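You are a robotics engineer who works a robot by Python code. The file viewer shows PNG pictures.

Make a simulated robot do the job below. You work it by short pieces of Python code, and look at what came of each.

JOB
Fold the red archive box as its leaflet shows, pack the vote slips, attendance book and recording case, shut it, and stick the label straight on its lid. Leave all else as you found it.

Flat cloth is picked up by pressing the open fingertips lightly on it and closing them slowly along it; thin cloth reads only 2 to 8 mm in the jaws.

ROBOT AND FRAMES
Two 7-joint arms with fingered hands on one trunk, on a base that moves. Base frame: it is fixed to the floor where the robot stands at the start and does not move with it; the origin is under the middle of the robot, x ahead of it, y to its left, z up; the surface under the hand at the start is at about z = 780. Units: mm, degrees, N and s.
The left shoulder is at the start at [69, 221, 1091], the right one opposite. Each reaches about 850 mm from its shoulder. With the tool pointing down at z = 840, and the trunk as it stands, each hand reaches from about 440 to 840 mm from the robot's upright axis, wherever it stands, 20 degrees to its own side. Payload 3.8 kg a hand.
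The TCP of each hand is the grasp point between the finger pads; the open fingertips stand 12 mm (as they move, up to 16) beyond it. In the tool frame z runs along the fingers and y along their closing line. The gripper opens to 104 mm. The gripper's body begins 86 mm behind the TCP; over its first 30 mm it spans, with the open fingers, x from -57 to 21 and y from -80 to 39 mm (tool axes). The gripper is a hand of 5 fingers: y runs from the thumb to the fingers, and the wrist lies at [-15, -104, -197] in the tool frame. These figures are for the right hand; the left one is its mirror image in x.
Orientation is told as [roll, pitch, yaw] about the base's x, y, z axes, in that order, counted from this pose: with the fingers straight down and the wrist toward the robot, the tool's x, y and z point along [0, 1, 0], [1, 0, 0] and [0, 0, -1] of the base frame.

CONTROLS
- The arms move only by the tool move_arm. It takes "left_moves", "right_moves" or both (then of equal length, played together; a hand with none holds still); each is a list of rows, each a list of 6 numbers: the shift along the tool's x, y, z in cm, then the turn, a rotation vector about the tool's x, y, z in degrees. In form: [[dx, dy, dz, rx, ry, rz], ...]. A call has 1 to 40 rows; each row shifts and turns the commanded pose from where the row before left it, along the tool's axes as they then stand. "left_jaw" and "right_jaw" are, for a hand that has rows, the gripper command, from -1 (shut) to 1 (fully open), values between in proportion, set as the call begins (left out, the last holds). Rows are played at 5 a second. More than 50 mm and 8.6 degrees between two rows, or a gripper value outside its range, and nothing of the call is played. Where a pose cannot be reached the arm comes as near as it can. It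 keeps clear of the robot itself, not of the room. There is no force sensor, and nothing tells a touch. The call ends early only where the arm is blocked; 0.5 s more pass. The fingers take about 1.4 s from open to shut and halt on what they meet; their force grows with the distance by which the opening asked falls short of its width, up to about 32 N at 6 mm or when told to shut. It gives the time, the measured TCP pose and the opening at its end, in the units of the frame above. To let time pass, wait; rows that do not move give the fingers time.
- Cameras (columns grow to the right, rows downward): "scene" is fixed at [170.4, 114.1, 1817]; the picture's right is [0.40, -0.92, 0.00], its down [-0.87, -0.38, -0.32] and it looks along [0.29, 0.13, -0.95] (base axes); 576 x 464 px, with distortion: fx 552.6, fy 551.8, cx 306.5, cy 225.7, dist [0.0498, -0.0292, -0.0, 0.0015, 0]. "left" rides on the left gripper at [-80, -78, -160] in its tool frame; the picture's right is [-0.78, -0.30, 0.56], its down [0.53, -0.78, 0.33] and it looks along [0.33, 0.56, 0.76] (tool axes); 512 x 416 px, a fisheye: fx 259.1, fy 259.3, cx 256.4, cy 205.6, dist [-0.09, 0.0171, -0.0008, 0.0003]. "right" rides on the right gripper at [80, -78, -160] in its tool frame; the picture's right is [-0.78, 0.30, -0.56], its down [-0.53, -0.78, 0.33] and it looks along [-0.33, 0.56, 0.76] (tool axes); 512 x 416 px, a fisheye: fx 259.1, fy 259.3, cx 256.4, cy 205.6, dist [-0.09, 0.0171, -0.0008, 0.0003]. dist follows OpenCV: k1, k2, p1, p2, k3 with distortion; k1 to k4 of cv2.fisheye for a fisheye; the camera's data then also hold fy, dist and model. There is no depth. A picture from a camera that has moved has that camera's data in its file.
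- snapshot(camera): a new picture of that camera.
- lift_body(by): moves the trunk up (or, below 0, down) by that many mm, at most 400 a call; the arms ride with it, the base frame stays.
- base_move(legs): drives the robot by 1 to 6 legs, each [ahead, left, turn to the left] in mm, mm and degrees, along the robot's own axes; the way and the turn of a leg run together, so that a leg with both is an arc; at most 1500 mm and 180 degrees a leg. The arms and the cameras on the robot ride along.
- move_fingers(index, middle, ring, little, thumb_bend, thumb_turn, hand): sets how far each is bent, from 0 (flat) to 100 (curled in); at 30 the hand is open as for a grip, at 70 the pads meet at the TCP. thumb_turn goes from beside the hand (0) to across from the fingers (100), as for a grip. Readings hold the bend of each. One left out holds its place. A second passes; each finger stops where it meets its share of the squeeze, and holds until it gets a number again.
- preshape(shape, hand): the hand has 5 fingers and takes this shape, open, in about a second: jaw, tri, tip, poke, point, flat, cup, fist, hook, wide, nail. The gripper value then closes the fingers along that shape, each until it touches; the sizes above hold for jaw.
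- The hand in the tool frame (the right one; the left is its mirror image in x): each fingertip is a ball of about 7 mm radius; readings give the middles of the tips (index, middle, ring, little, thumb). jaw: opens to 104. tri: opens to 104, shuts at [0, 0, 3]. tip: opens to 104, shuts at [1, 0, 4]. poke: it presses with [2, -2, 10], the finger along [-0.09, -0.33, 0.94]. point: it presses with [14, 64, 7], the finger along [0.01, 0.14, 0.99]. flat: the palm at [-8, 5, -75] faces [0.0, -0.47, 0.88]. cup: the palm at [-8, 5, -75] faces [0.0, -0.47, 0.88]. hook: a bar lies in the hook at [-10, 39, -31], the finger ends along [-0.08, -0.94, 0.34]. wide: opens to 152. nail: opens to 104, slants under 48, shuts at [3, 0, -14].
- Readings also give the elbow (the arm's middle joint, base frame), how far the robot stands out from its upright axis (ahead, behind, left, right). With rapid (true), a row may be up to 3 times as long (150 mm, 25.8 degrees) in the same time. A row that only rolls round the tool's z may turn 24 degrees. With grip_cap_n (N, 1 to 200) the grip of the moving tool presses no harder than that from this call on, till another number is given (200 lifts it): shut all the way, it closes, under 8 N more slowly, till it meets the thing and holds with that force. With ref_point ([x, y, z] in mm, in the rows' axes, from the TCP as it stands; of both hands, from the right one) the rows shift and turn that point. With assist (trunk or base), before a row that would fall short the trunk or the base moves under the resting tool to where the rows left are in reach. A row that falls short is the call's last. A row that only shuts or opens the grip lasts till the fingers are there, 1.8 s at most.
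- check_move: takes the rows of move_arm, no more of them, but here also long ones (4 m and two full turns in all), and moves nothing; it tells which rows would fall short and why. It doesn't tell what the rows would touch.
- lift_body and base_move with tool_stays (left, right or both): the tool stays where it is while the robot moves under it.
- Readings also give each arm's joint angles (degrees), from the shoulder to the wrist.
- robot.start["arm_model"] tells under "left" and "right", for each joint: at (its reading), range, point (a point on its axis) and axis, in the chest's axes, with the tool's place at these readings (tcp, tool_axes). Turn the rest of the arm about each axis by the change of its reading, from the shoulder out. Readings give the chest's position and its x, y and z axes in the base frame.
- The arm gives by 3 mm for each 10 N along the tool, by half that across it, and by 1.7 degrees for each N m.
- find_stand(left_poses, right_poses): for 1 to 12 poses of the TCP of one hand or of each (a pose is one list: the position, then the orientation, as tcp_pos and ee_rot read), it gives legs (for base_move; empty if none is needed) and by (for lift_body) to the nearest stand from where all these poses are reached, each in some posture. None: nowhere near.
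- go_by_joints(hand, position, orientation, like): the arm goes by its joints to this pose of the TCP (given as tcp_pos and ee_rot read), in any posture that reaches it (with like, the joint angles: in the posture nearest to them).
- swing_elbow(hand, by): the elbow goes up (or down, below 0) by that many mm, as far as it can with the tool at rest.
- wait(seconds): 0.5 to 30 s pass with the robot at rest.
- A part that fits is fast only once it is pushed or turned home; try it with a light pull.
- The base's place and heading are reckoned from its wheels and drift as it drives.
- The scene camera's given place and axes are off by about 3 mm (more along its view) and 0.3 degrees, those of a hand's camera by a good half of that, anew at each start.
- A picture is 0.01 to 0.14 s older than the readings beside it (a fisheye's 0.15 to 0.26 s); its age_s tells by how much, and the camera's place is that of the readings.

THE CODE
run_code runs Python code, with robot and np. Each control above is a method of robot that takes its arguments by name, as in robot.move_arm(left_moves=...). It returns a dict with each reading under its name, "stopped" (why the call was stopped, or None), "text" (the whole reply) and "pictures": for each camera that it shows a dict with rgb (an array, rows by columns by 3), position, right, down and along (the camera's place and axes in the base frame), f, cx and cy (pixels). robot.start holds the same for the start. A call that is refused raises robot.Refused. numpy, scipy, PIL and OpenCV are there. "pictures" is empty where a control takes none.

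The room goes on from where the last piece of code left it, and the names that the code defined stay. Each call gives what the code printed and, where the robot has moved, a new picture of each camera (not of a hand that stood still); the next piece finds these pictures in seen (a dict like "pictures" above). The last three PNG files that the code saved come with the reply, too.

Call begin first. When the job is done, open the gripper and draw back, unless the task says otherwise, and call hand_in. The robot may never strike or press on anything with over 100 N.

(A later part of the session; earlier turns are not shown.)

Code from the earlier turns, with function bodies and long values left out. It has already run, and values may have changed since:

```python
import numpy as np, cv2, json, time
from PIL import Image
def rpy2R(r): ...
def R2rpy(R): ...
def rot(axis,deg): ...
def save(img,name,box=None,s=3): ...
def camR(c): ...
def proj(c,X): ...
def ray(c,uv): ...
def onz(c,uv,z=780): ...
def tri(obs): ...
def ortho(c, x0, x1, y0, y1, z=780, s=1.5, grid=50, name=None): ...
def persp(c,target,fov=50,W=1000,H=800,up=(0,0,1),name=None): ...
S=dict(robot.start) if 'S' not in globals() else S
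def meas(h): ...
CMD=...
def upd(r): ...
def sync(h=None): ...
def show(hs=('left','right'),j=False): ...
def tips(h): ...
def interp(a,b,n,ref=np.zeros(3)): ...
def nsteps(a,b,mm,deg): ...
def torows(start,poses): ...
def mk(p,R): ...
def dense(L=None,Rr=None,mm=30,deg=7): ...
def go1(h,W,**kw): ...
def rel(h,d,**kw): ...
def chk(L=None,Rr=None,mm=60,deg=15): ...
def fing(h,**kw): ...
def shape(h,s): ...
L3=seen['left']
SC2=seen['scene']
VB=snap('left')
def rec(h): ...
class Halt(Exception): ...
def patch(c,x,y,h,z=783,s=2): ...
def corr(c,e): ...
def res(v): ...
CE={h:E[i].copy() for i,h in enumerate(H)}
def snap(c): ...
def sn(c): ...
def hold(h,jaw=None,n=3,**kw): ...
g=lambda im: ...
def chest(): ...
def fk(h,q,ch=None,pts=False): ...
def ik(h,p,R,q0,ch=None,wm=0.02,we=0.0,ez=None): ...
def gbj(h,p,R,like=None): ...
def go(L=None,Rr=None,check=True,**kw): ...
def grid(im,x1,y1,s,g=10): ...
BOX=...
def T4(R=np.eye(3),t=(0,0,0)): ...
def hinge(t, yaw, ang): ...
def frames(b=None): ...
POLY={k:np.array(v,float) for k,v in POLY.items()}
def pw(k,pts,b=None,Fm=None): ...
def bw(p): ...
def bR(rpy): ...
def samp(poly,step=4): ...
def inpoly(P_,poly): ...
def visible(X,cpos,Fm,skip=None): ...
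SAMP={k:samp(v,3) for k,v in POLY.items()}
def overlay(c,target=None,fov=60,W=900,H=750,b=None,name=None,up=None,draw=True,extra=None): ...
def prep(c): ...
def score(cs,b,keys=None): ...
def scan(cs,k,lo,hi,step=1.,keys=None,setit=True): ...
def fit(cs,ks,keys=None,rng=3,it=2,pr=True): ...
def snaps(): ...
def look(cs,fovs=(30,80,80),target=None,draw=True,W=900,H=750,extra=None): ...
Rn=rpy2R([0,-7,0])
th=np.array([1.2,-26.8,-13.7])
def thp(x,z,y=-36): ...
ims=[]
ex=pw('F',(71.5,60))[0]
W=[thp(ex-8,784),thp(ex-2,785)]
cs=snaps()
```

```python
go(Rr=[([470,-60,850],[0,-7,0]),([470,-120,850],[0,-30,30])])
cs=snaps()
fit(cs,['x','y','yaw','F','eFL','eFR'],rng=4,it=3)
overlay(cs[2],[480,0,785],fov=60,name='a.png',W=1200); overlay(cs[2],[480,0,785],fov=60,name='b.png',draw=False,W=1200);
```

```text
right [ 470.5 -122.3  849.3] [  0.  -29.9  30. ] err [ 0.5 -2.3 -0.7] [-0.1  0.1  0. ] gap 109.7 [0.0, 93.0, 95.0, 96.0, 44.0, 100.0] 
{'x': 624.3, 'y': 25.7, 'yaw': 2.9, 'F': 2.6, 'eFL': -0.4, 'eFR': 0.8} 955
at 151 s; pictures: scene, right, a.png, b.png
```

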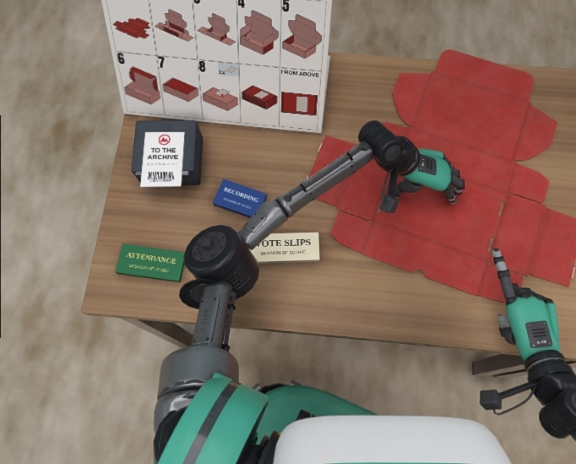

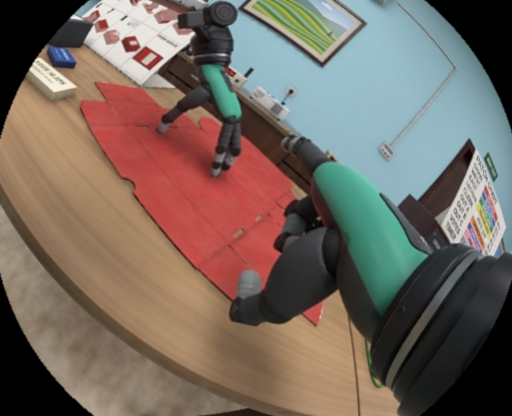

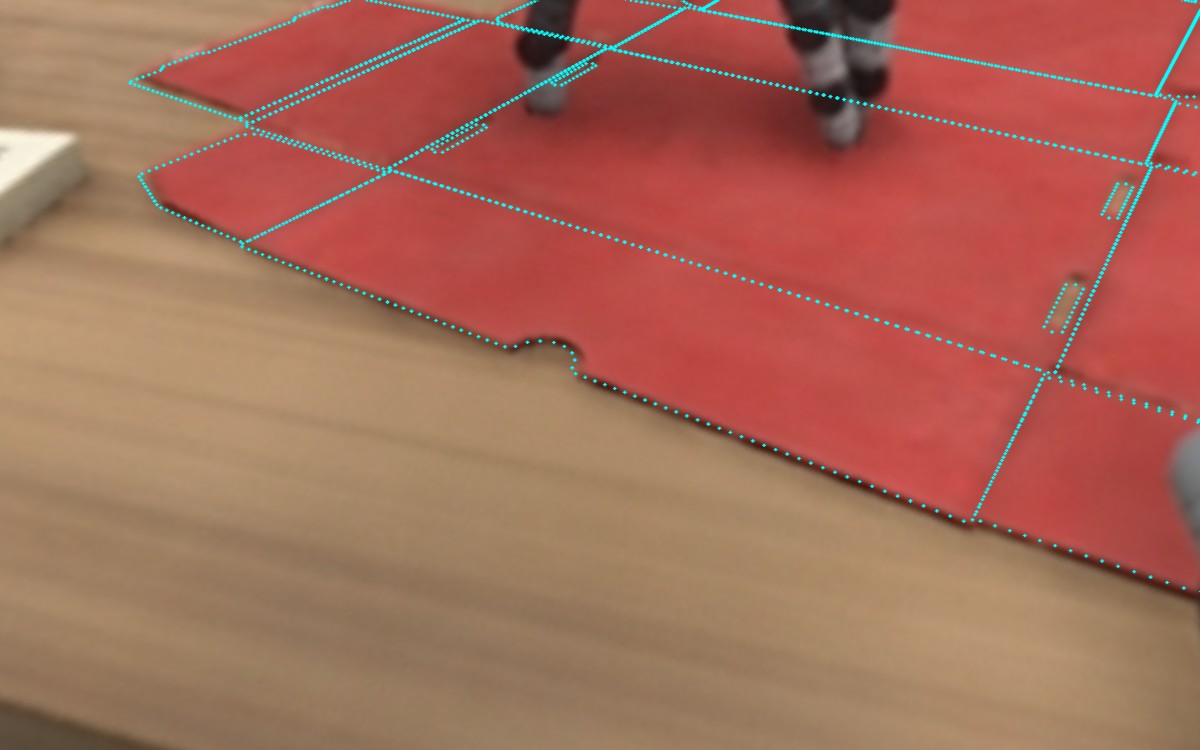

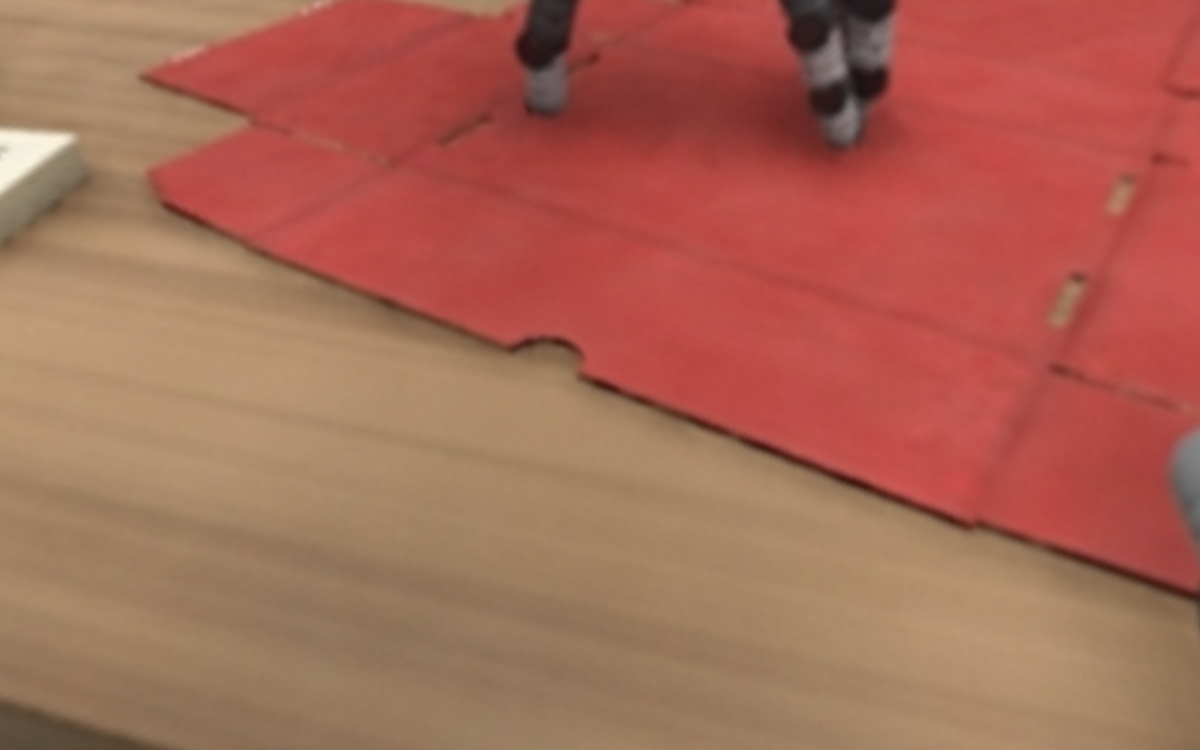

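```python
TH=np.array([1.1,-27.4,-14.3])
def tp(tip,R,off=None): return (np.array(tip,float)-R@(TH if off is None else off),R)
Rn=rpy2R([0,-5,90])
BOX['F']=1;BOX['eFL']=BOX['eFR']=0
e=pw('eFR',(71,-35)); print(e)
go(Rr=[([500,-170,850],[0,-10,60]),tp(e+[0,-16,40],Rn),tp(e+[0,-16,14],Rn)]); show(['right'],True)
cs=snaps(); fit(cs,['x','y','yaw'])
e=pw('eFR',(71,-35)); print(e, tips('right')[4])
go(Rr=[tp([e[0],e[1]-14,784],Rn)],mm=4); print(tips('right')[4])
overlay(snap('right'),e,fov=50,name='a.png');
```

```text
[ 523.5 -166.   781.3]
right [ 526.8 -152.6  782.2] [ 0.  -5.3 89.9] err [ 2.2  0.9 -1.3] [ 0.3 -0.  -0.1] gap 109.7 [0.0, 93.0, 95.0, 96.0, 44.0, 100.0] 
right [ 526.8 -152.6  782.2] [ 0.  -5.3 89.9] err [ 2.2  0.9 -1.3] [ 0.3 -0.  -0.1] gap 109.7 [0.0, 93.0, 95.0, 96.0, 44.0, 100.0] [83.1, 52.3, -84.3, 86.5, 119.0, -59.8, -69.7]
{'x': 623.6, 'y': 25.5, 'yaw': 2.7} 861
[ 522.  -165.8  781.3] [ 525.5 -182.   794.6]
right [ 524.6 -153.3  774.8] [ 0.2 -4.9 89.7] err [ 1.5 -2.1  2.7] [-0.1  0.2 -0.3] gap 109.4 [0.0, 93.0, 95.0, 96.0, 44.0, 100.0] 
[ 522.7 -181.6  787.1]
at 158 s; pictures: scene, right, a.png
```

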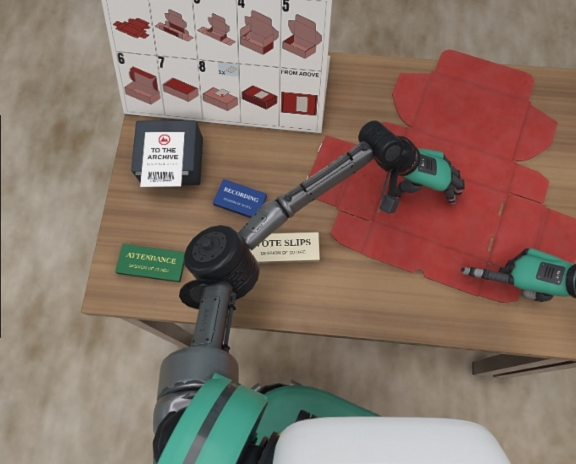

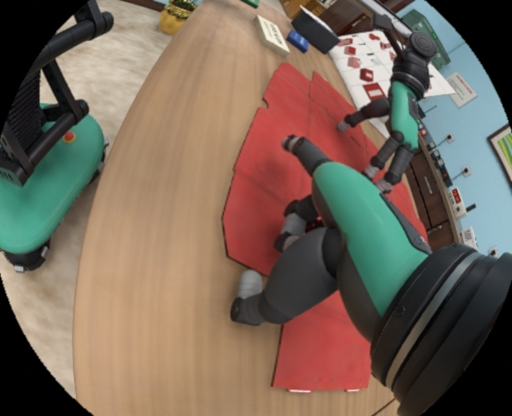

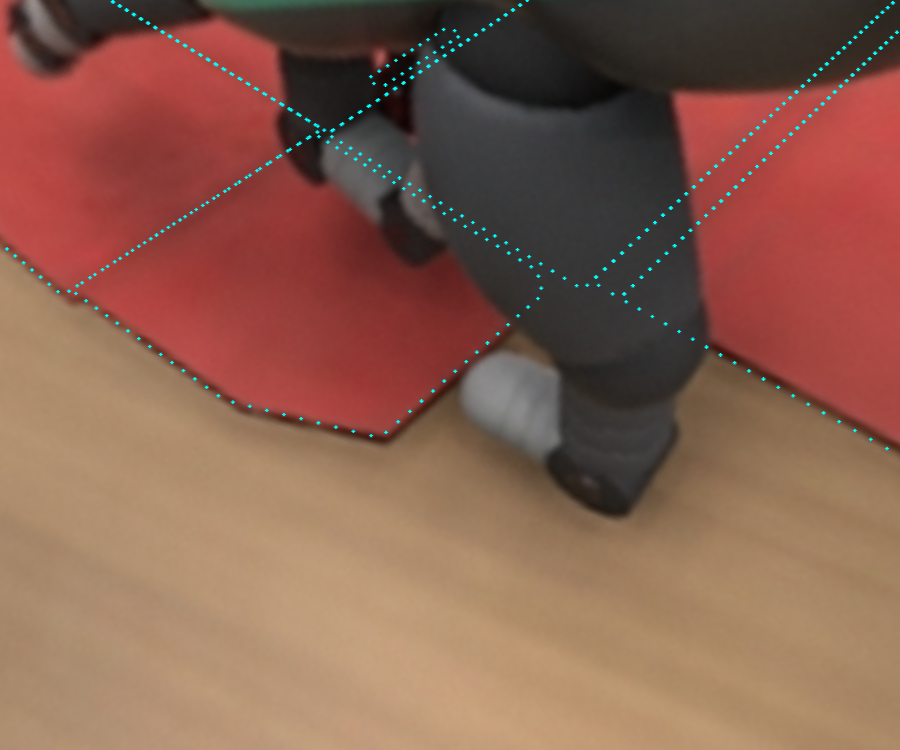

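```python
W=[tp([e[0],e[1]-7,784],Rn),tp([e[0],e[1]-2,785],Rn)]
for a,ov in ((3,6),(8,7),(14,8),(22,8),(30,8)):
    W.append(tp([e[0],e[1]-7+ov+71*(1-np.cos(np.radians(a))),787+71*np.sin(np.radians(a))],Rn))
go(Rr=W,mm=4); print(tips('right')[4])
cs=snaps()
fit(cs,['x','y','yaw'],keys=['floor','B','eBL','eBR','lid','wL','wR','tuck','SL','SR','iL','iR'],rng=6)
print(scan(cs,'F',-2,30,keys=['F']),scan(cs,'eFR',-20,60))
overlay(cs[2],e,fov=60,name='a.png');overlay(cs[1],e,fov=40,name='b.png');
```

```text
right [ 524.3 -126.1  810.4] [ 0.3 -5.3 89.8] err [ 1.2  0.6 -0.2] [ 0.3  0.3 -0.2] gap 109.5 [0.0, 93.0, 95.0, 96.0, 44.0, 100.0] 
[ 523.  -155.6  822.3]
{'x': 624.3, 'y': 29.0, 'yaw': 1.6} 573
(np.float64(1.0), np.float64(157.23369067423363)) (np.float64(0.0), np.float64(68.81748299798966))
at 164 s; pictures: scene, right, a.png, b.png
```

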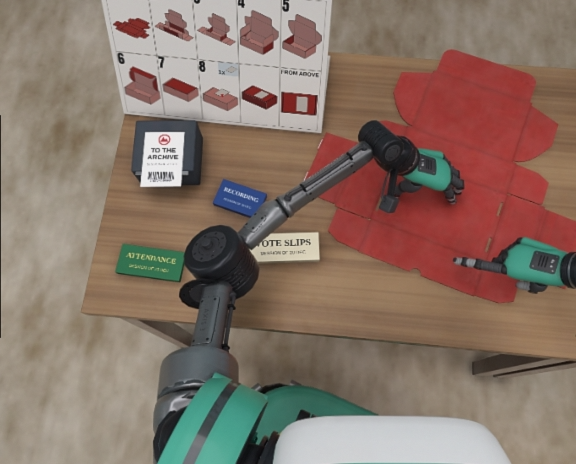

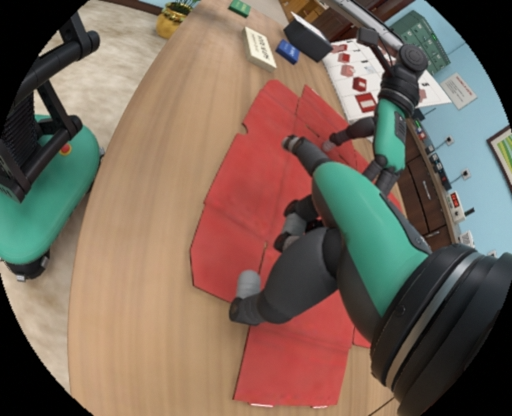

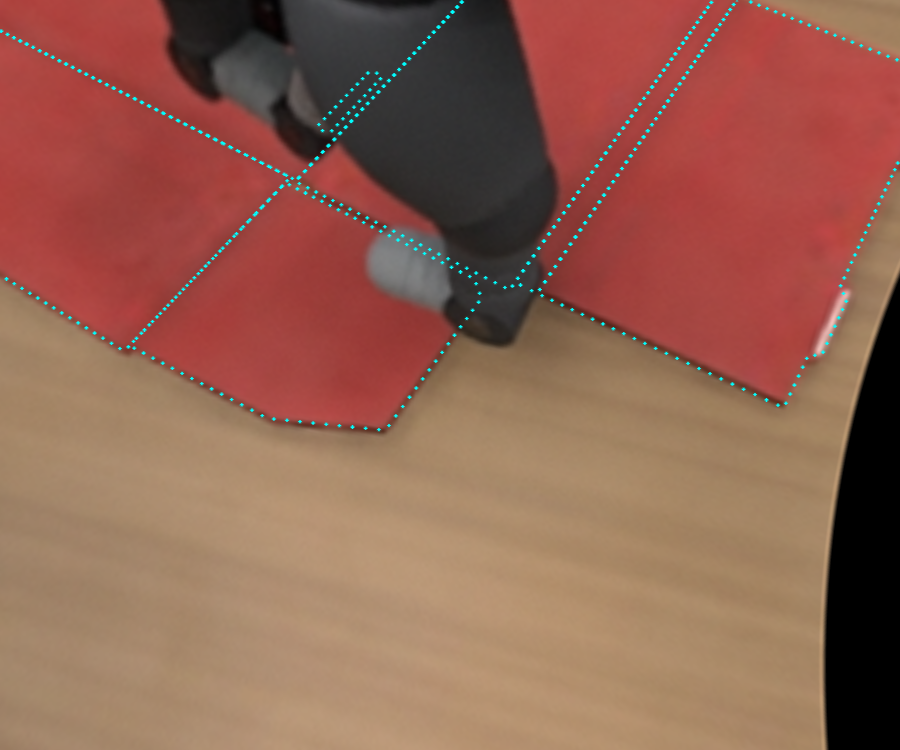

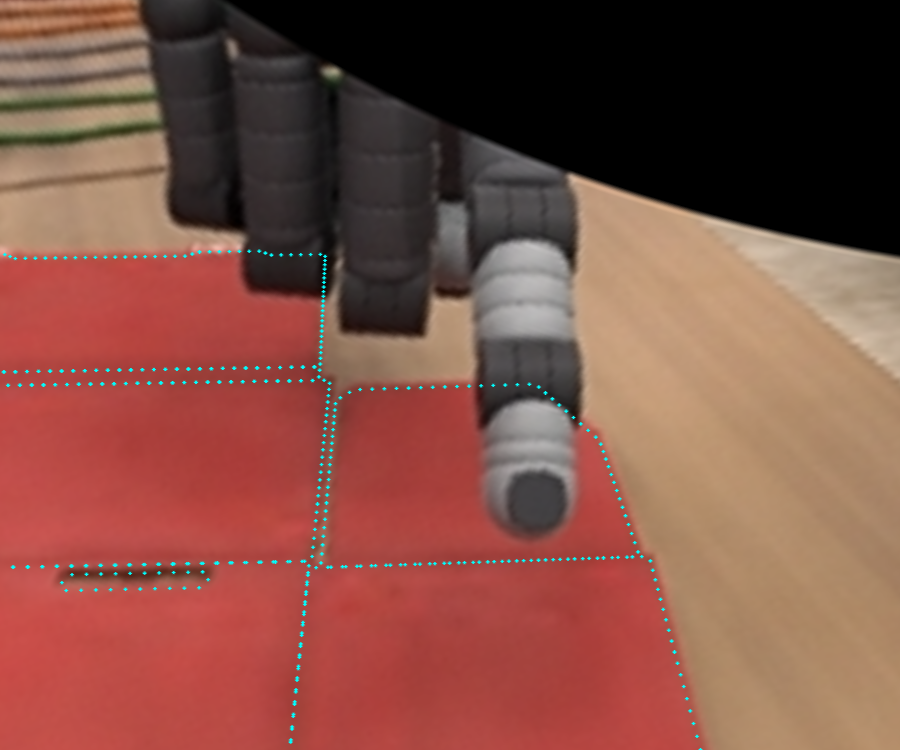

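```python
go(Rr=[([520,-170,860],[0,-5,70]),([520,-230,930],[0,0,30])])
sc=corr(SC2,CE['scene'])
print('table front edge',onz(sc,[(82,312),(300,327),(570,346)],779.5))
print('far edge',onz(sc,[(335,53),(440,60),(570,68)],779.5))
save(SC2['rgb'],'a.png',(105,110,335,290),6)
l3=corr(L3,CE['left']); vb=corr(VB,CE['left'])
save(VB['rgb'],'b.png',(290,195,450,400),6)
ortho(snap('right'),350,850,-550,-50,z=781,s=2,name='c.png');
```

```text
right [ 521.7 -229.2  928.3] [ 0.2  0.  29.8] err [ 1.7  0.8 -1.7] [ 0.2  0.1 -0.2] gap 109.5 [0.0, 93.0, 95.0, 96.0, 44.0, 100.0] 
table front edge [[ 161.2  568.4  779.5]
 [ 297.4  183.5  779.5]
 [ 464.1 -280.4  779.5]]
far edge [[ 875.9  354.2  779.5]
 [ 949.5  137.6  779.5]
 [1038.7 -124.4  779.5]]
at 169 s; pictures: scene, right, a.png, b.png, c.png
```

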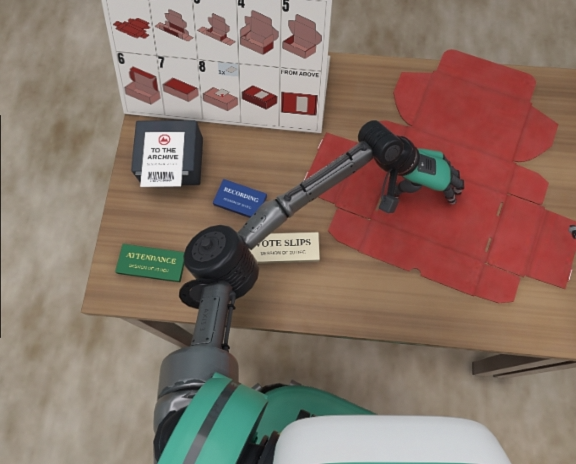

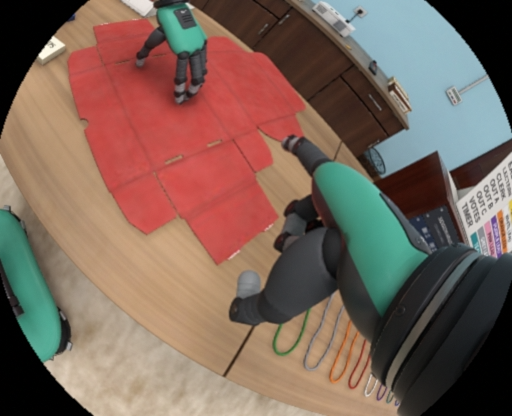

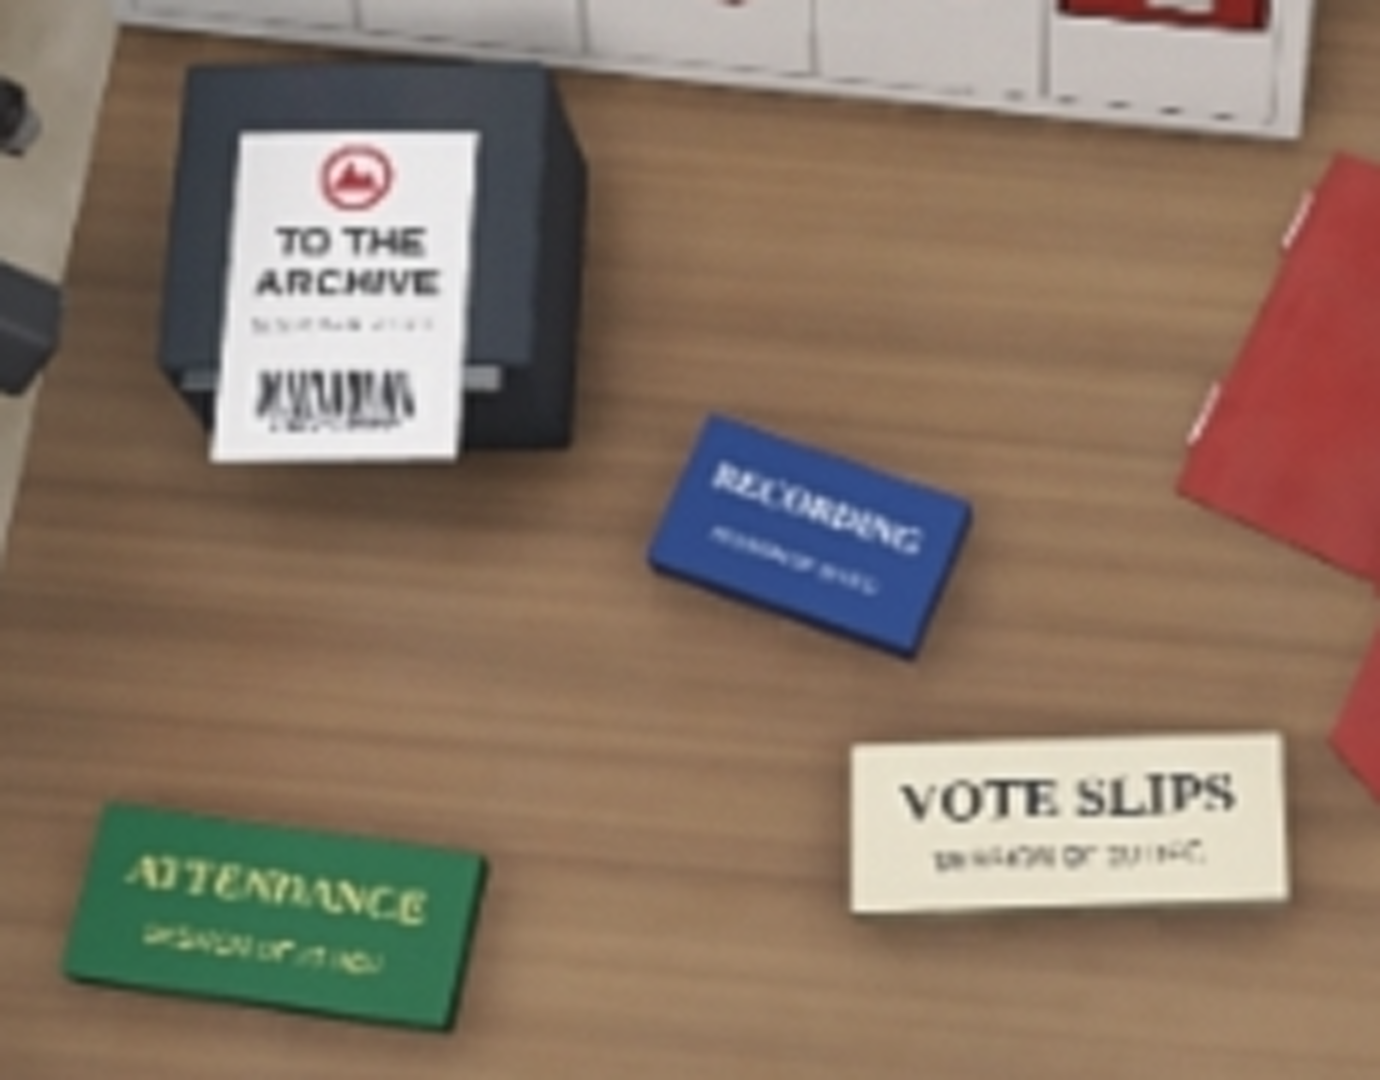

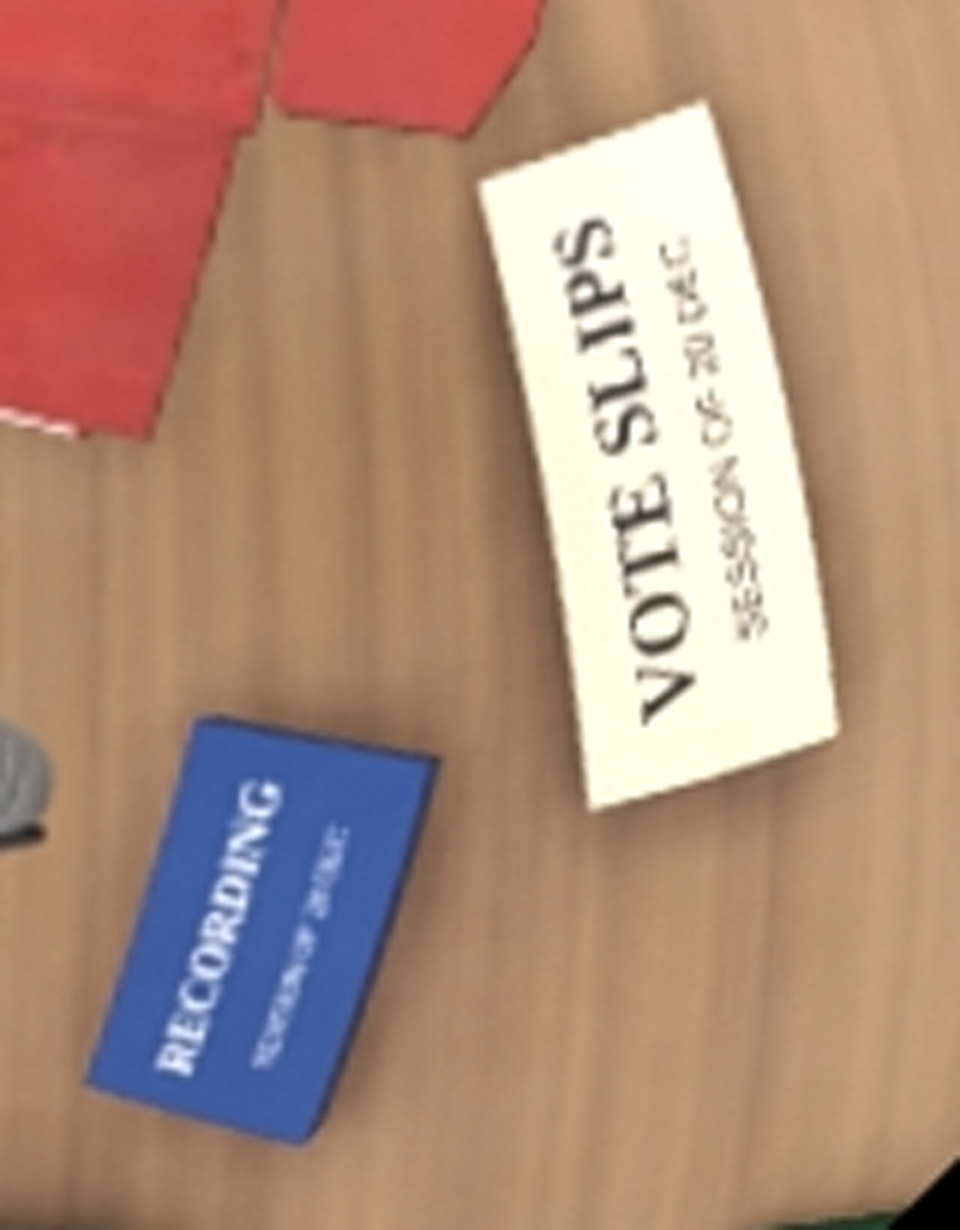

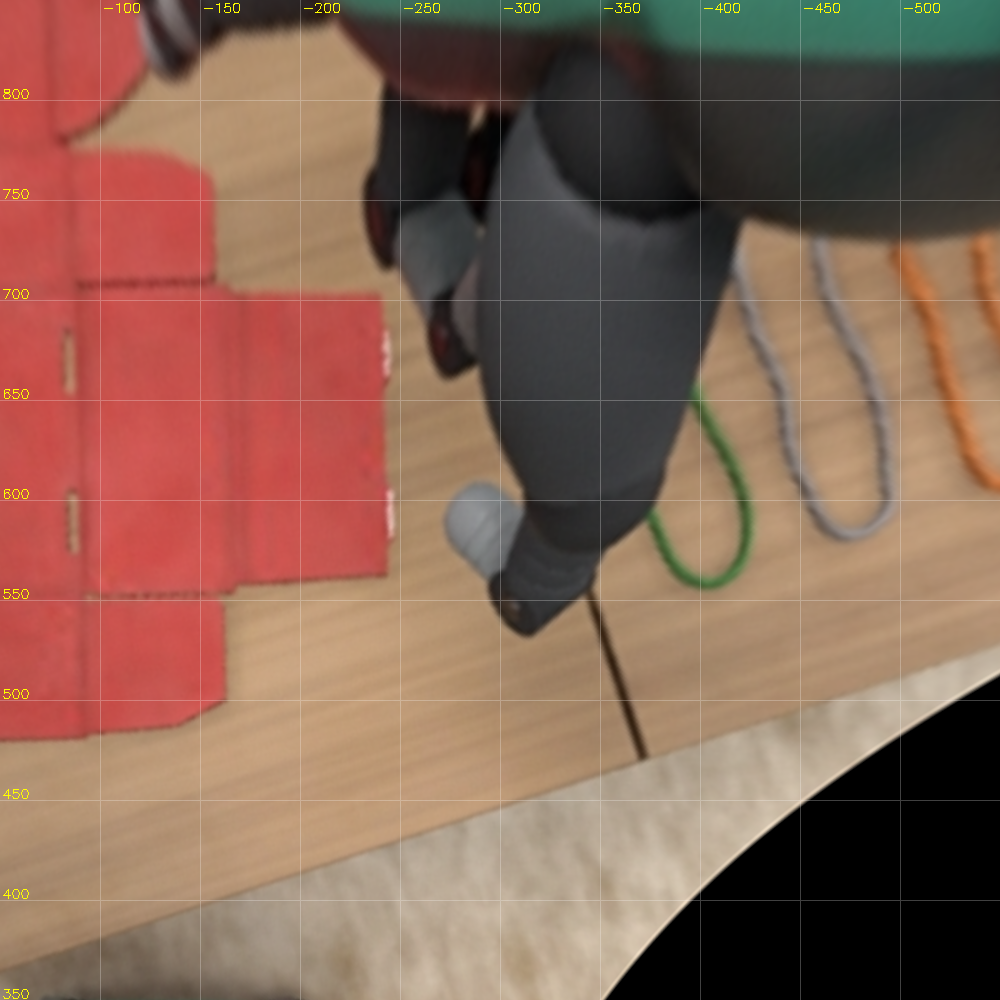

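```python
sa=lambda u,v:np.array([105+(u+.5)/6-.5,110+(v+.5)/6-.5]); sb=lambda u,v:np.array([290+(u+.5)/6-.5,195+(v+.5)/6-.5])
SLIPS=np.array([tri([(sc,sa(*a)),(vb,sb(*b))])[0] for a,b in (((852,746),(590,808)),((1281,733),(479,183)),((1288,898),(706,100)),((852,911),(838,735)))])
REC=np.array([tri([(sc,sa(*a)),(vb,sb(*b))])[0] for a,b in (((712,414),(86,1083)),((968,502),(200,720)),((912,645),(432,765)),((648,555),(303,1143)))])
print(SLIPS,REC,sep='\n')
def ovh(p): return ((348-0.332*p[...,1])-p[...,0])/1.054
def report(b):
    Fm=frames(b); A=np.vstack([pw(k,SAMP[k][0],Fm=Fm) for k in POLY]); sp,_=samp(SLIPS[:,:2],3)
    print('slips dist',np.linalg.norm(A[:,None,:2]-sp[None],axis=2).min().round(),'min y',A[:,1].min().round(),'overhang wall',ovh(pw('F',[(71.5,115),(71.5,60),(0,115)],Fm=Fm)),'side',ovh(pw('iR',[(70,-70),(0,-70)],Fm=Fm)),ovh(pw('SR',(74,-75),Fm=Fm)).round())
BOX['F']=0
for x,y,a in ((624,29,1.6),(610,-20,-4),(535,-35,-12),(525,-45,-10),(520,-50,-5),(520,-60,0)):
    print(x,y,a,end=' '); report({**BOX,'x':x,'y':y,'yaw':a})
def carry(h,b0,b1,pose):
    M=frames(b1)['floor']@np.linalg.inv(frames(b0)['floor'])
    return (M[:3,:3]@pose[0]+M[:3,3],M[:3,:3]@pose[1])
go(L=[([630,65,788],[0,0,-70])])
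b1={**BOX,'x':610,'y':-20,'yaw':-4}
go(L=[carry('left',BOX,b1,CMD['left'])],mm=8,deg=2)
BOX.update(b1); cs=snaps(); fit(cs,['x','y','yaw'],rng=8); look(cs[:1],(36,90));
```

```text
[[416.1 348.6 802. ]
 [476.9 224.5 793.4]
 [426.4 200.8 795.9]
 [367.  325.7 800. ]]
[[497.7 436.2 813.1]
 [509.6 351.5 792.1]
 [452.5 345.1 807.3]
 [446.2 433.9 811.3]]
624 29 1.6 slips dist 19.0 min y -244.0 overhang wall [ -97.1 -113.  -165.6] side [-126.6 -146.7] -144.0
610 -20 -4 slips dist 53.0 min y -295.0 overhang wall [ -62.6  -83.6 -128.7] side [ -75.4 -102.1] -100.0
535 -35 -12 slips dist 34.0 min y -312.0 overhang wall [ 18.5  -9.3 -43.2] side [29.7 -5.7] -5.0
525 -45 -10 slips dist 24.0 min y -322.0 overhang wall [ 30.2   4.  -32.7] side [35.3  2.1] 3.0
520 -50 -5 slips dist 0.0 min y -325.0 overhang wall [ 33.1  11.3 -32.6] side [23.3 -4.5] -3.0
520 -60 0 slips dist 3.0 min y -332.0 overhang wall [ 31.4  14.1 -36.4] side [  6.7 -15.3] -13.0
left [631.2  65.2 792.8] [  0.1  -1.  -70.1] err [1.2 0.2 4.8] [-0.9 -0.4 -0.1] gap 96.3 [30.0, 30.0, 30.0, 30.0, 36.0, 97.0] 
left [619.7  16.1 795. ] [  0.2  -0.8 -75.3] err [0.6 0.8 7. ] [-0.7 -0.4  0.3] gap 104.1 [30.0, 31.0, 30.0, 30.0, 29.0, 97.0] 
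{'x': 624.9, 'y': -19.9, 'yaw': 1.2} 244
at 174 s; pictures: scene, left, a.png
```

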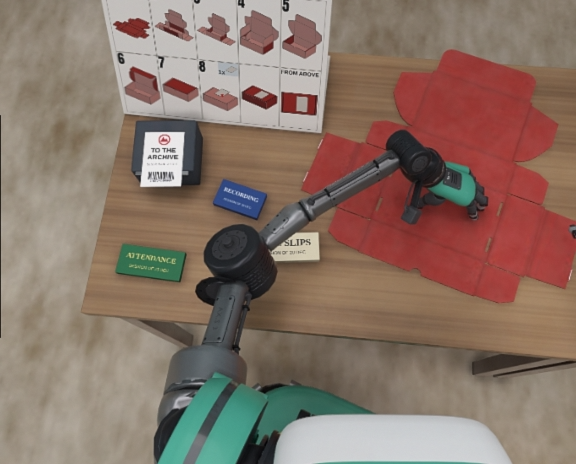

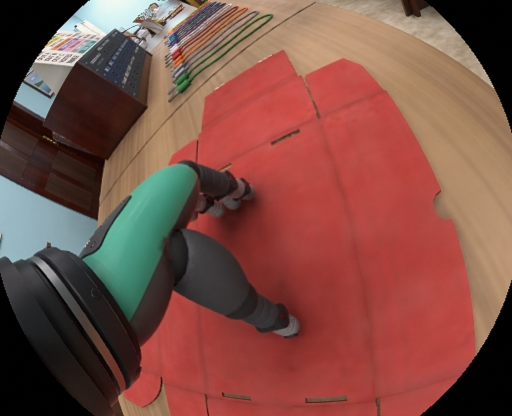

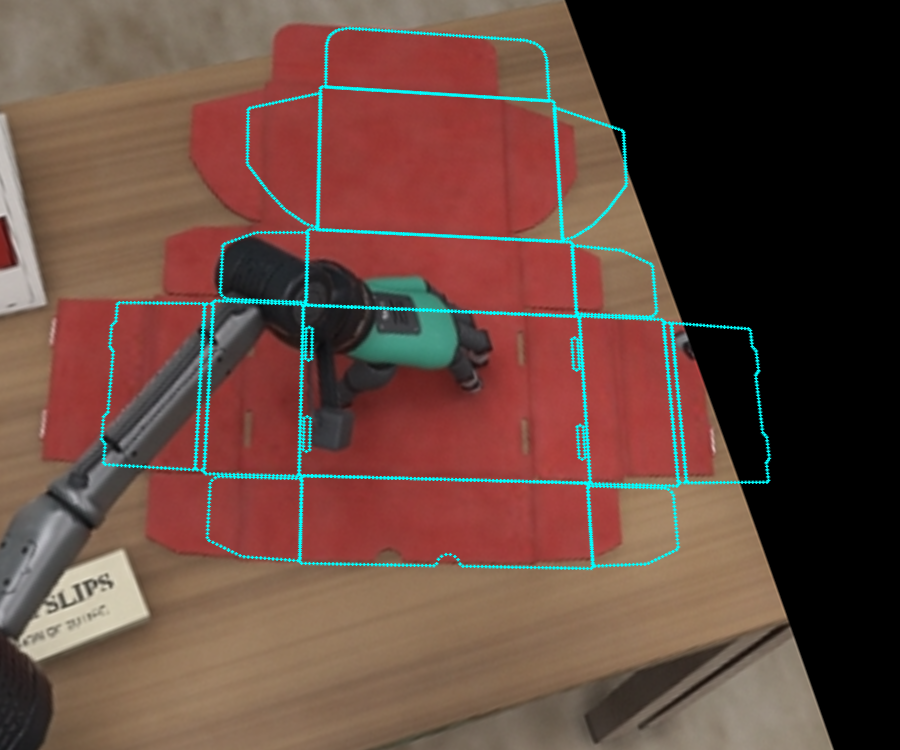

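```python
BOX.update(x=624.3,y=29,yaw=1.6); fit(cs,['x','y','yaw'])
rel('left',[0,30,60],quiet=True)
shape('right','jaw')
for h in ('left','right'): fing(h,thumb_bend=30,thumb_turn=10)
upd(robot.wait(seconds=1))
print(S['left_fingertips'],S['right_fingertips'])
MID={'left':np.array([10.9,59.0,4.1]),'right':np.array([-10.9,59.4,3.7])}
def padpose(h,p,z,yaw,pitch=-22,roll=0):
    q=bw(p); q[2]=z; return tp(q,bR([roll,pitch,yaw]),MID[h])
go(L=[padpose('left',(0,80),830,-45)],Rr=[padpose('right',(0,-80),830,45)])
go(L=[padpose('left',(0,80),796,-45)],Rr=[padpose('right',(0,-80),796,45)],mm=12)
for z in (790,787,785):
    go(L=[padpose('left',(0,80),z,-45)],Rr=[padpose('right',(0,-80),z,45)],quiet=True); print(z,tips('left')[:,2],tips('right')[:,2],meas('left')[0]-CMD['left'][0],meas('right')[0]-CMD['right'][0])
show(j=True)
```

```text
{'x': 624.8, 'y': 27.1, 'yaw': 1.6} 957
[[-6.4, 58.3, 2.9], [11.1, 59.5, 3.8], [28.0, 60.2, -0.6], [43.6, 55.9, -18.9], [-105.5, -35.1, -65.9]] [[6.3, 58.3, 2.8], [-11.2, 59.0, 4.3], [-28.3, 59.9, 1.3], [-44.4, 57.8, -18.4], [105.2, -34.7, -66.3]]
left [574.6 137.  815. ] [ -0.3 -21.9 -43.2] err [ 0.5 -0.8  3.3] [-0.1  0.3  0.1] gap 137.3 [30.0, 30.0, 30.0, 30.0, 34.0, 12.0] 
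right [579.5 -86.5 809.4] [  0.2 -21.9  46.3] err [-0.9 -0.1 -1.8] [ 0.1  0.2 -0.3] gap 137.9 [30.0, 30.0, 30.0, 30.0, 29.0, 11.0] 
left [572.6 136.4 778.3] [ -0.3 -21.8 -43.3] err [-1.5 -1.4  0.6] [-0.1  0.3 -0. ] gap 137.3 [30.0, 30.0, 30.0, 30.0, 34.0, 12.0] 
right [580.3 -84.7 776.6] [  0.2 -21.9  46.3] err [-0.1  1.7 -0.6] [ 0.1  0.2 -0.3] gap 137.9 [30.0, 30.0, 30.0, 30.0, 29.0, 11.0] 
790 [790.9 790.4 794.7 810.  820.6] [790.1 789.4 791.9 809.3 820.2] [-0.2  0.3  0.2] [-0.3  1.4 -0.5]
787 [790.6 789.8 794.1 809.4 819.6] [789.9 789.1 791.7 809.  818.7] [ 0.1 -1.8  2.4] [1.8 0.8 1.8]
785 [789.4 789.2 792.9 808.2 817.2] [787.6 788.1 789.4 806.8 816.1] [-0.7  0.2  2.8] [0.  0.8 1.4]
left [573.4 138.  769.5] [ -0.1 -22.4 -43.5] err [-0.7  0.2  2.8] [-0.3 -0.2 -0.2] gap 137.5 [30.0, 29.0, 30.0, 30.0, 34.0, 12.0] [46.7, 55.7, -52.1, 103.1, 70.0, -26.7, -11.0]
right [580.4 -85.6 767.6] [  0.  -22.6  46.4] err [0.  0.8 1.4] [ 0.4 -0.4 -0.2] gap 139.1 [30.0, 29.0, 30.0, 30.0, 29.0, 11.0] [80.1, 53.8, -92.9, 100.6, 60.5, -13.4, 14.1]
at 185 s; pictures: scene, right, left
```

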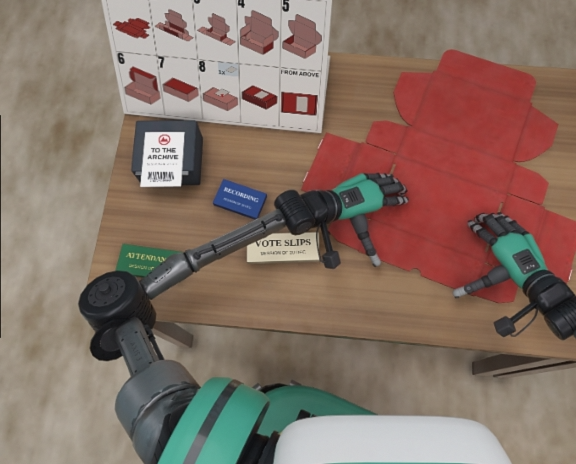

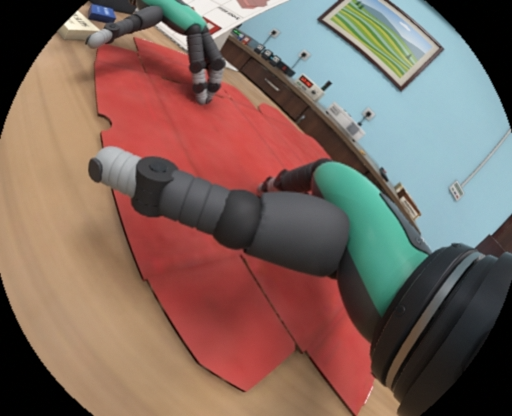

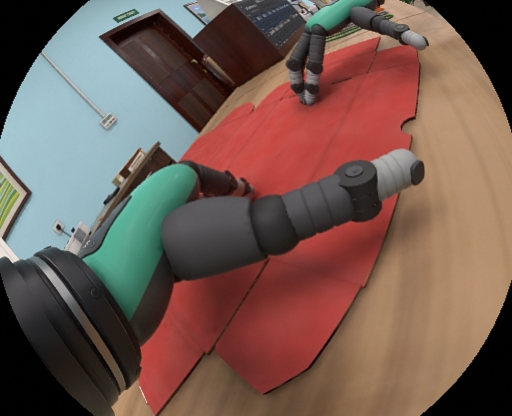

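```python
def drag(x,y,yaw,hs=('left','right'),mm=8,deg=2):
    b1={**BOX,'x':x,'y':y,'yaw':yaw}
    go(L=[carry('left',BOX,b1,CMD['left'])] if 'left' in hs else None,Rr=[carry('right',BOX,b1,CMD['right'])] if 'right' in hs else None,mm=mm,deg=deg)
    BOX.update(b1)
drag(605,-20,-4)
cs=snaps(); fit(cs,['x','y','yaw'],rng=8); look(cs[:1],(36,90));
```

```text
left [565.5  94.4 769.2] [  0.1 -22.5 -48.7] err [ 0.  -0.7  2.5] [-0.3 -0.4  0.3] gap 137.7 [30.0, 29.0, 30.0, 30.0, 34.0, 12.0] 
right [ 550.8 -127.9  768.9] [ -0.1 -22.5  41. ] err [1.1 0.7 2.7] [ 0.3 -0.4 -0. ] gap 138.7 [29.0, 28.0, 30.0, 30.0, 29.0, 11.0] 
{'x': 617.9, 'y': 8.2, 'yaw': 0.4} 776
at 187 s; pictures: scene, right, left, a.png
```

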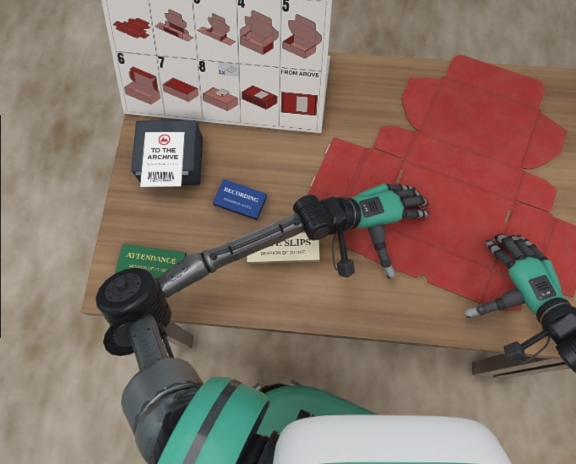

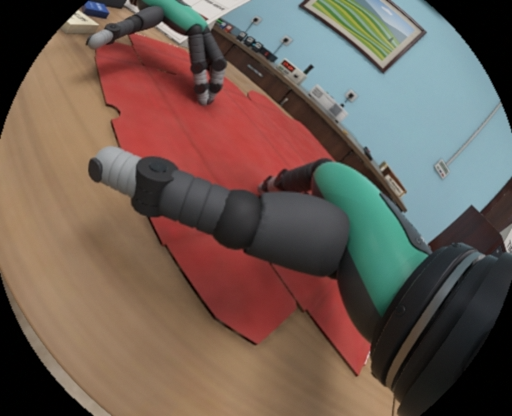

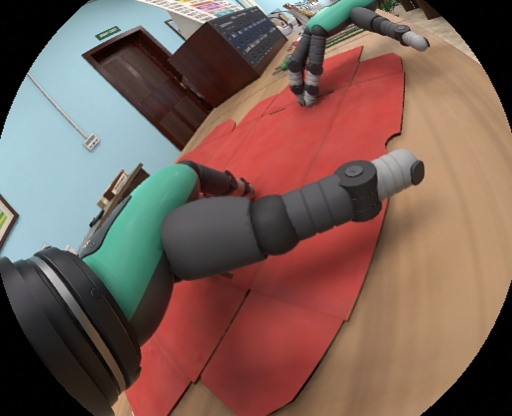

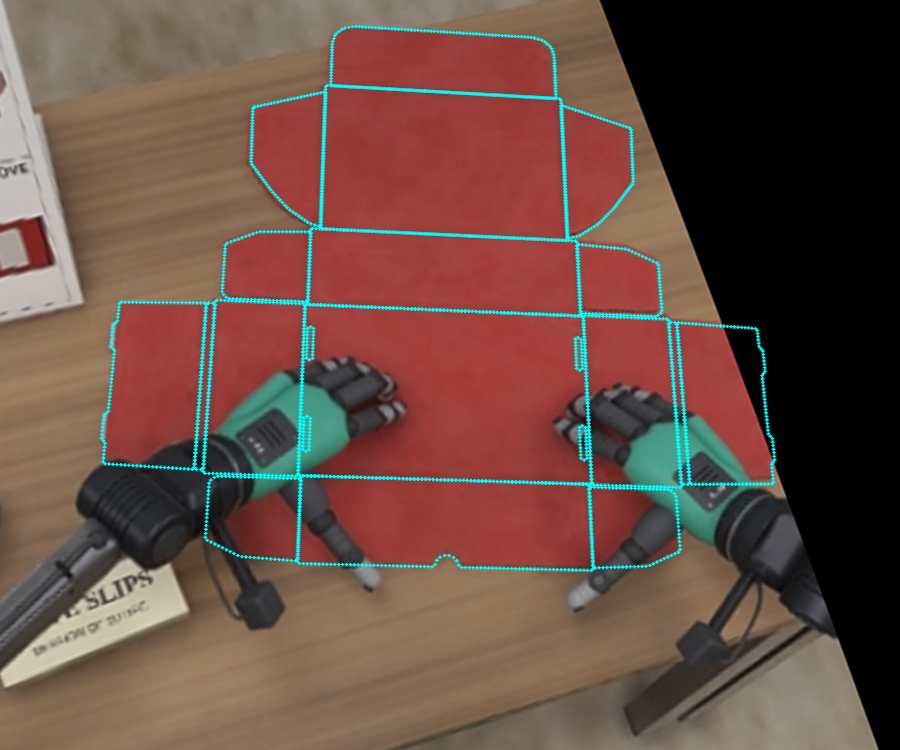

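```python
go(L=[(CMD['left'][0]+[0,0,30],CMD['left'][1])],Rr=[(CMD['right'][0]+[0,0,30],CMD['right'][1])],quiet=True)
for h in ('left','right'):
    shape(h,'flat')
upd(robot.wait(seconds=1))
print(S['left_fingertips'],S['right_fingertips'])
MIDF={h:np.array(S[h+'_fingertips'][1]) for h in ('left','right')}
def flatpose(h,p,z,yaw,pitch=-10,roll=0):
    q=bw(p); q[2]=z; return tp(q,bR([roll,pitch,yaw]),MIDF[h])
go(L=[flatpose('left',(30,70),830,-35)],Rr=[flatpose('right',(30,-70),830,35)])
go(L=[flatpose('left',(30,70),796,-35)],Rr=[flatpose('right',(30,-70),796,35)],mm=12)
for z in (790,786,783):
    go(L=[flatpose('left',(30,70),z,-35)],Rr=[flatpose('right',(30,-70),z,35)],quiet=True); print(z,tips('left')[:,2],tips('right')[:,2],meas('left')[0]-CMD['left'][0],meas('right')[0]-CMD['right'][0])
drag(595,-15,-4)
cs=snaps(); fit(cs,['x','y','yaw'],rng=8); look(cs[:1],(36,90));
```

```text
[[-11.0, 93.5, -20.1], [10.0, 106.3, -19.1], [32.7, 97.0, -23.9], [55.8, 75.7, -36.7], [-40.5, 56.6, -47.1]] [[11.1, 93.3, -20.8], [-10.6, 105.0, -19.6], [-32.5, 96.9, -23.9], [-55.4, 76.4, -35.9], [40.9, 56.1, -46.9]]
left [558.3 128.4 795.3] [ -0.6  -9.9 -34.3] err [-0.1  0.6  2.6] [-0.4  0.4  0.2] gap 0.0 [2.0, 0.0, 0.0, 0.0, 70.0, 0.0] 
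right [ 562.4 -112.4  790. ] [ 0.1 -9.9 35. ] err [ 1.8 -1.6 -2.5] [ 0.   0.1 -0.3] gap 0.1 [1.0, 0.0, 0.0, 0.0, 71.0, 0.0] 
left [559.2 128.7 759.9] [ -0.4  -9.9 -34.6] err [0.8 0.9 1.2] [-0.3  0.3 -0. ] gap 0.0 [2.0, 0.0, 0.0, 0.0, 70.0, 0.0] 
right [ 561.  -108.9  756.7] [ 0.1 -9.9 35. ] err [ 0.4  1.9 -1.8] [ 0.   0.1 -0.3] gap 0.1 [1.0, 0.0, 0.0, 0.0, 71.0, 0.0] 
790 [791.1 791.7 794.7 803.5 811.1] [789.9 789.1 791.2 799.3 807. ] [1.6 0.5 2. ] [ 0.2  3.  -1.8]
786 [789.3 789.  791.1 799.7 807.3] [790.1 788.2 789.  797.  804.1] [0.4 0.5 1.9] [ 0.8  0.7 -0.8]
783 [789.8 787.6 788.5 797.2 804.8] [788.9 787.1 787.8 795.6 802.5] [0.6 0.8 2.2] [0.9 1.  0.2]
left [544.5 108.2 748.1] [ -0.3 -10.8 -38.4] err [-0.2 -0.6  2.4] [-0.7 -0.4  0.5] gap 0.0 [0.0, 0.0, 0.0, 0.0, 70.0, 0.0] 
right [ 532.1 -127.7  748. ] [  0.  -10.8  31.2] err [3.2 1.6 2.5] [ 0.4 -0.7  0.2] gap 0.1 [0.0, 0.0, 0.0, 0.0, 71.0, 0.0] 
{'x': 608.1, 'y': -1.8, 'yaw': -0.1} 869
at 196 s; pictures: scene, right, left, a.png
```

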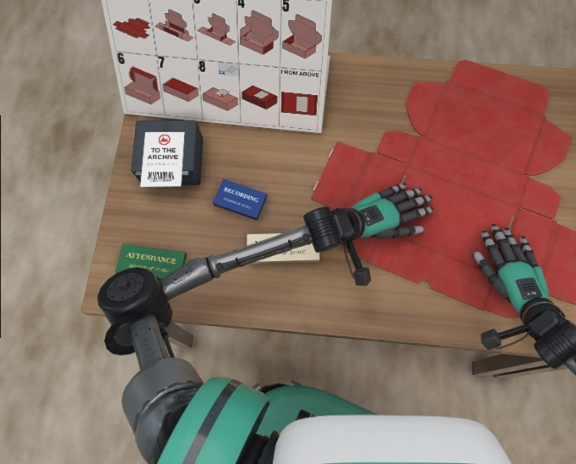

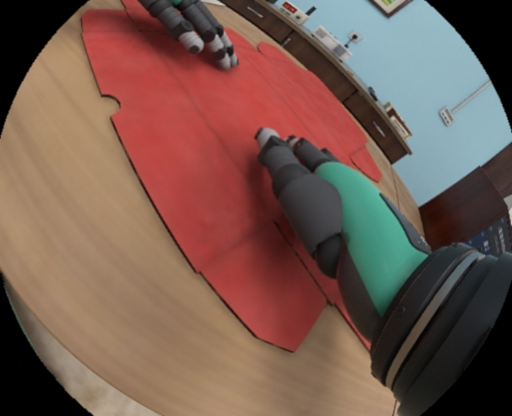

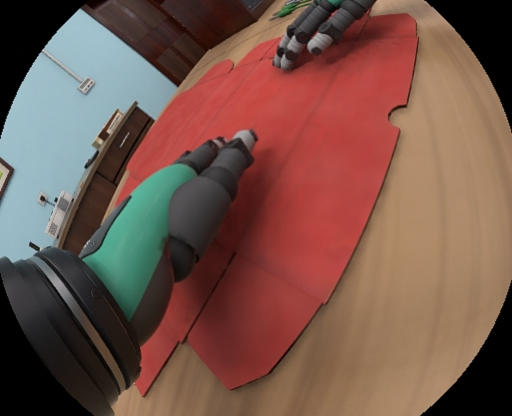

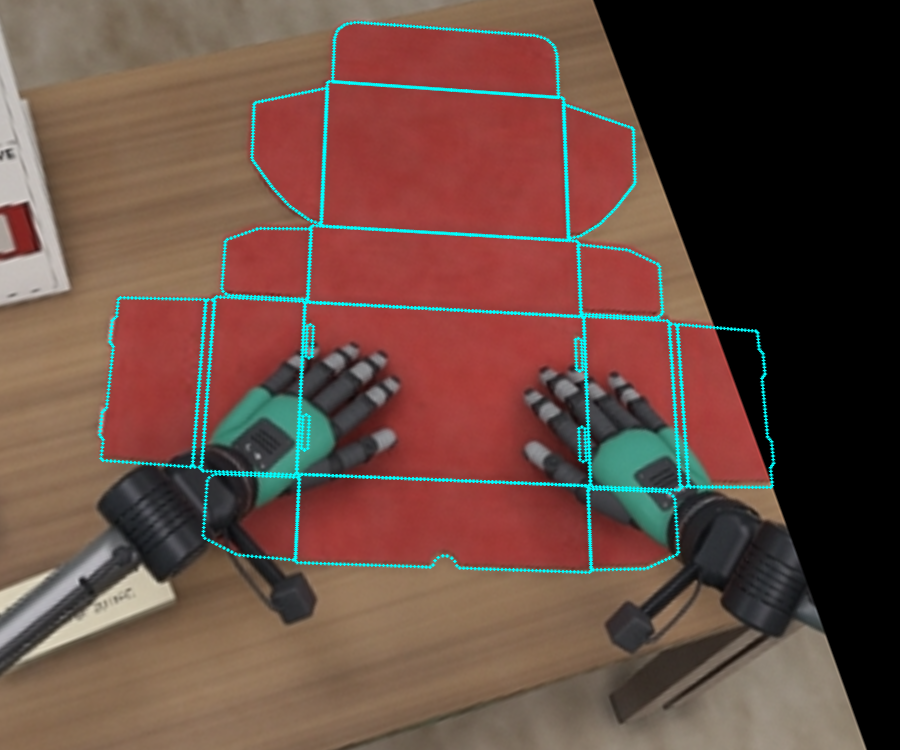

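```python
def fitpose(cs,rng=6,keys=None):
    # coarse search with the scene picture, then refine
    best=max(((score(cs[:1],{**BOX,'x':BOX['x']+dx,'y':BOX['y']+dy,'yaw':BOX['yaw']+da},keys),dx,dy,da) for dx in np.arange(-rng,rng+1,3) for dy in np.arange(-rng,rng+1,3) for da in (-2,-1,0,1,2)))
    BOX['x']+=best[1];BOX['y']+=best[2];BOX['yaw']+=best[3]
    fit(cs,['x','y','yaw'],keys=keys)
def stroke(goal,pl=(55,75),pr=(55,-150),gain=.42,lim=75):
    up=lambda h:(CMD[h][0]+[0,0,20],CMD[h][1])
    go(L=[up('left'),flatpose('left',pl,805,-35),flatpose('left',pl,783,-35)],Rr=[up('right'),flatpose('right',pr,805,25),flatpose('right',pr,783,25)],quiet=True,mm=20)
    g={**BOX,**goal}
    dl=(pw('floor',pl,g)-bw(pl))/gain; dr=(pw('floor',pr,g)-bw(pr))/gain
    k=min(1,lim/max(np.linalg.norm(dl),np.linalg.norm(dr)))
    go(L=[(CMD['left'][0]+dl*k,CMD['left'][1])],Rr=[(CMD['right'][0]+dr*k,CMD['right'][1])],mm=10,quiet=True)
    for key in goal: BOX[key]+=(goal[key]-BOX[key])*k*(0.5 if key=='yaw' else 1)
    cs=snaps(); fitpose(cs,9); report(BOX); return cs
for i in range(2): cs=stroke(dict(x=525,y=-55,yaw=-9))
look(cs[:1],(36,90));
```

```text
{'x': 575.7, 'y': -21.4, 'yaw': -3.9} 902
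slips dist 40.0 min y -296.0 overhang wall [-29.8 -50.6 -95.9] side [-42.9 -69.4] -67.0
{'x': 538.0, 'y': -44.2, 'yaw': -7.9} 959
slips dist 27.0 min y -320.0 overhang wall [ 16.3  -8.  -47.8] side [ 15.1 -15.8] -14.0
at 204 s; pictures: scene, right, left, a.png
```

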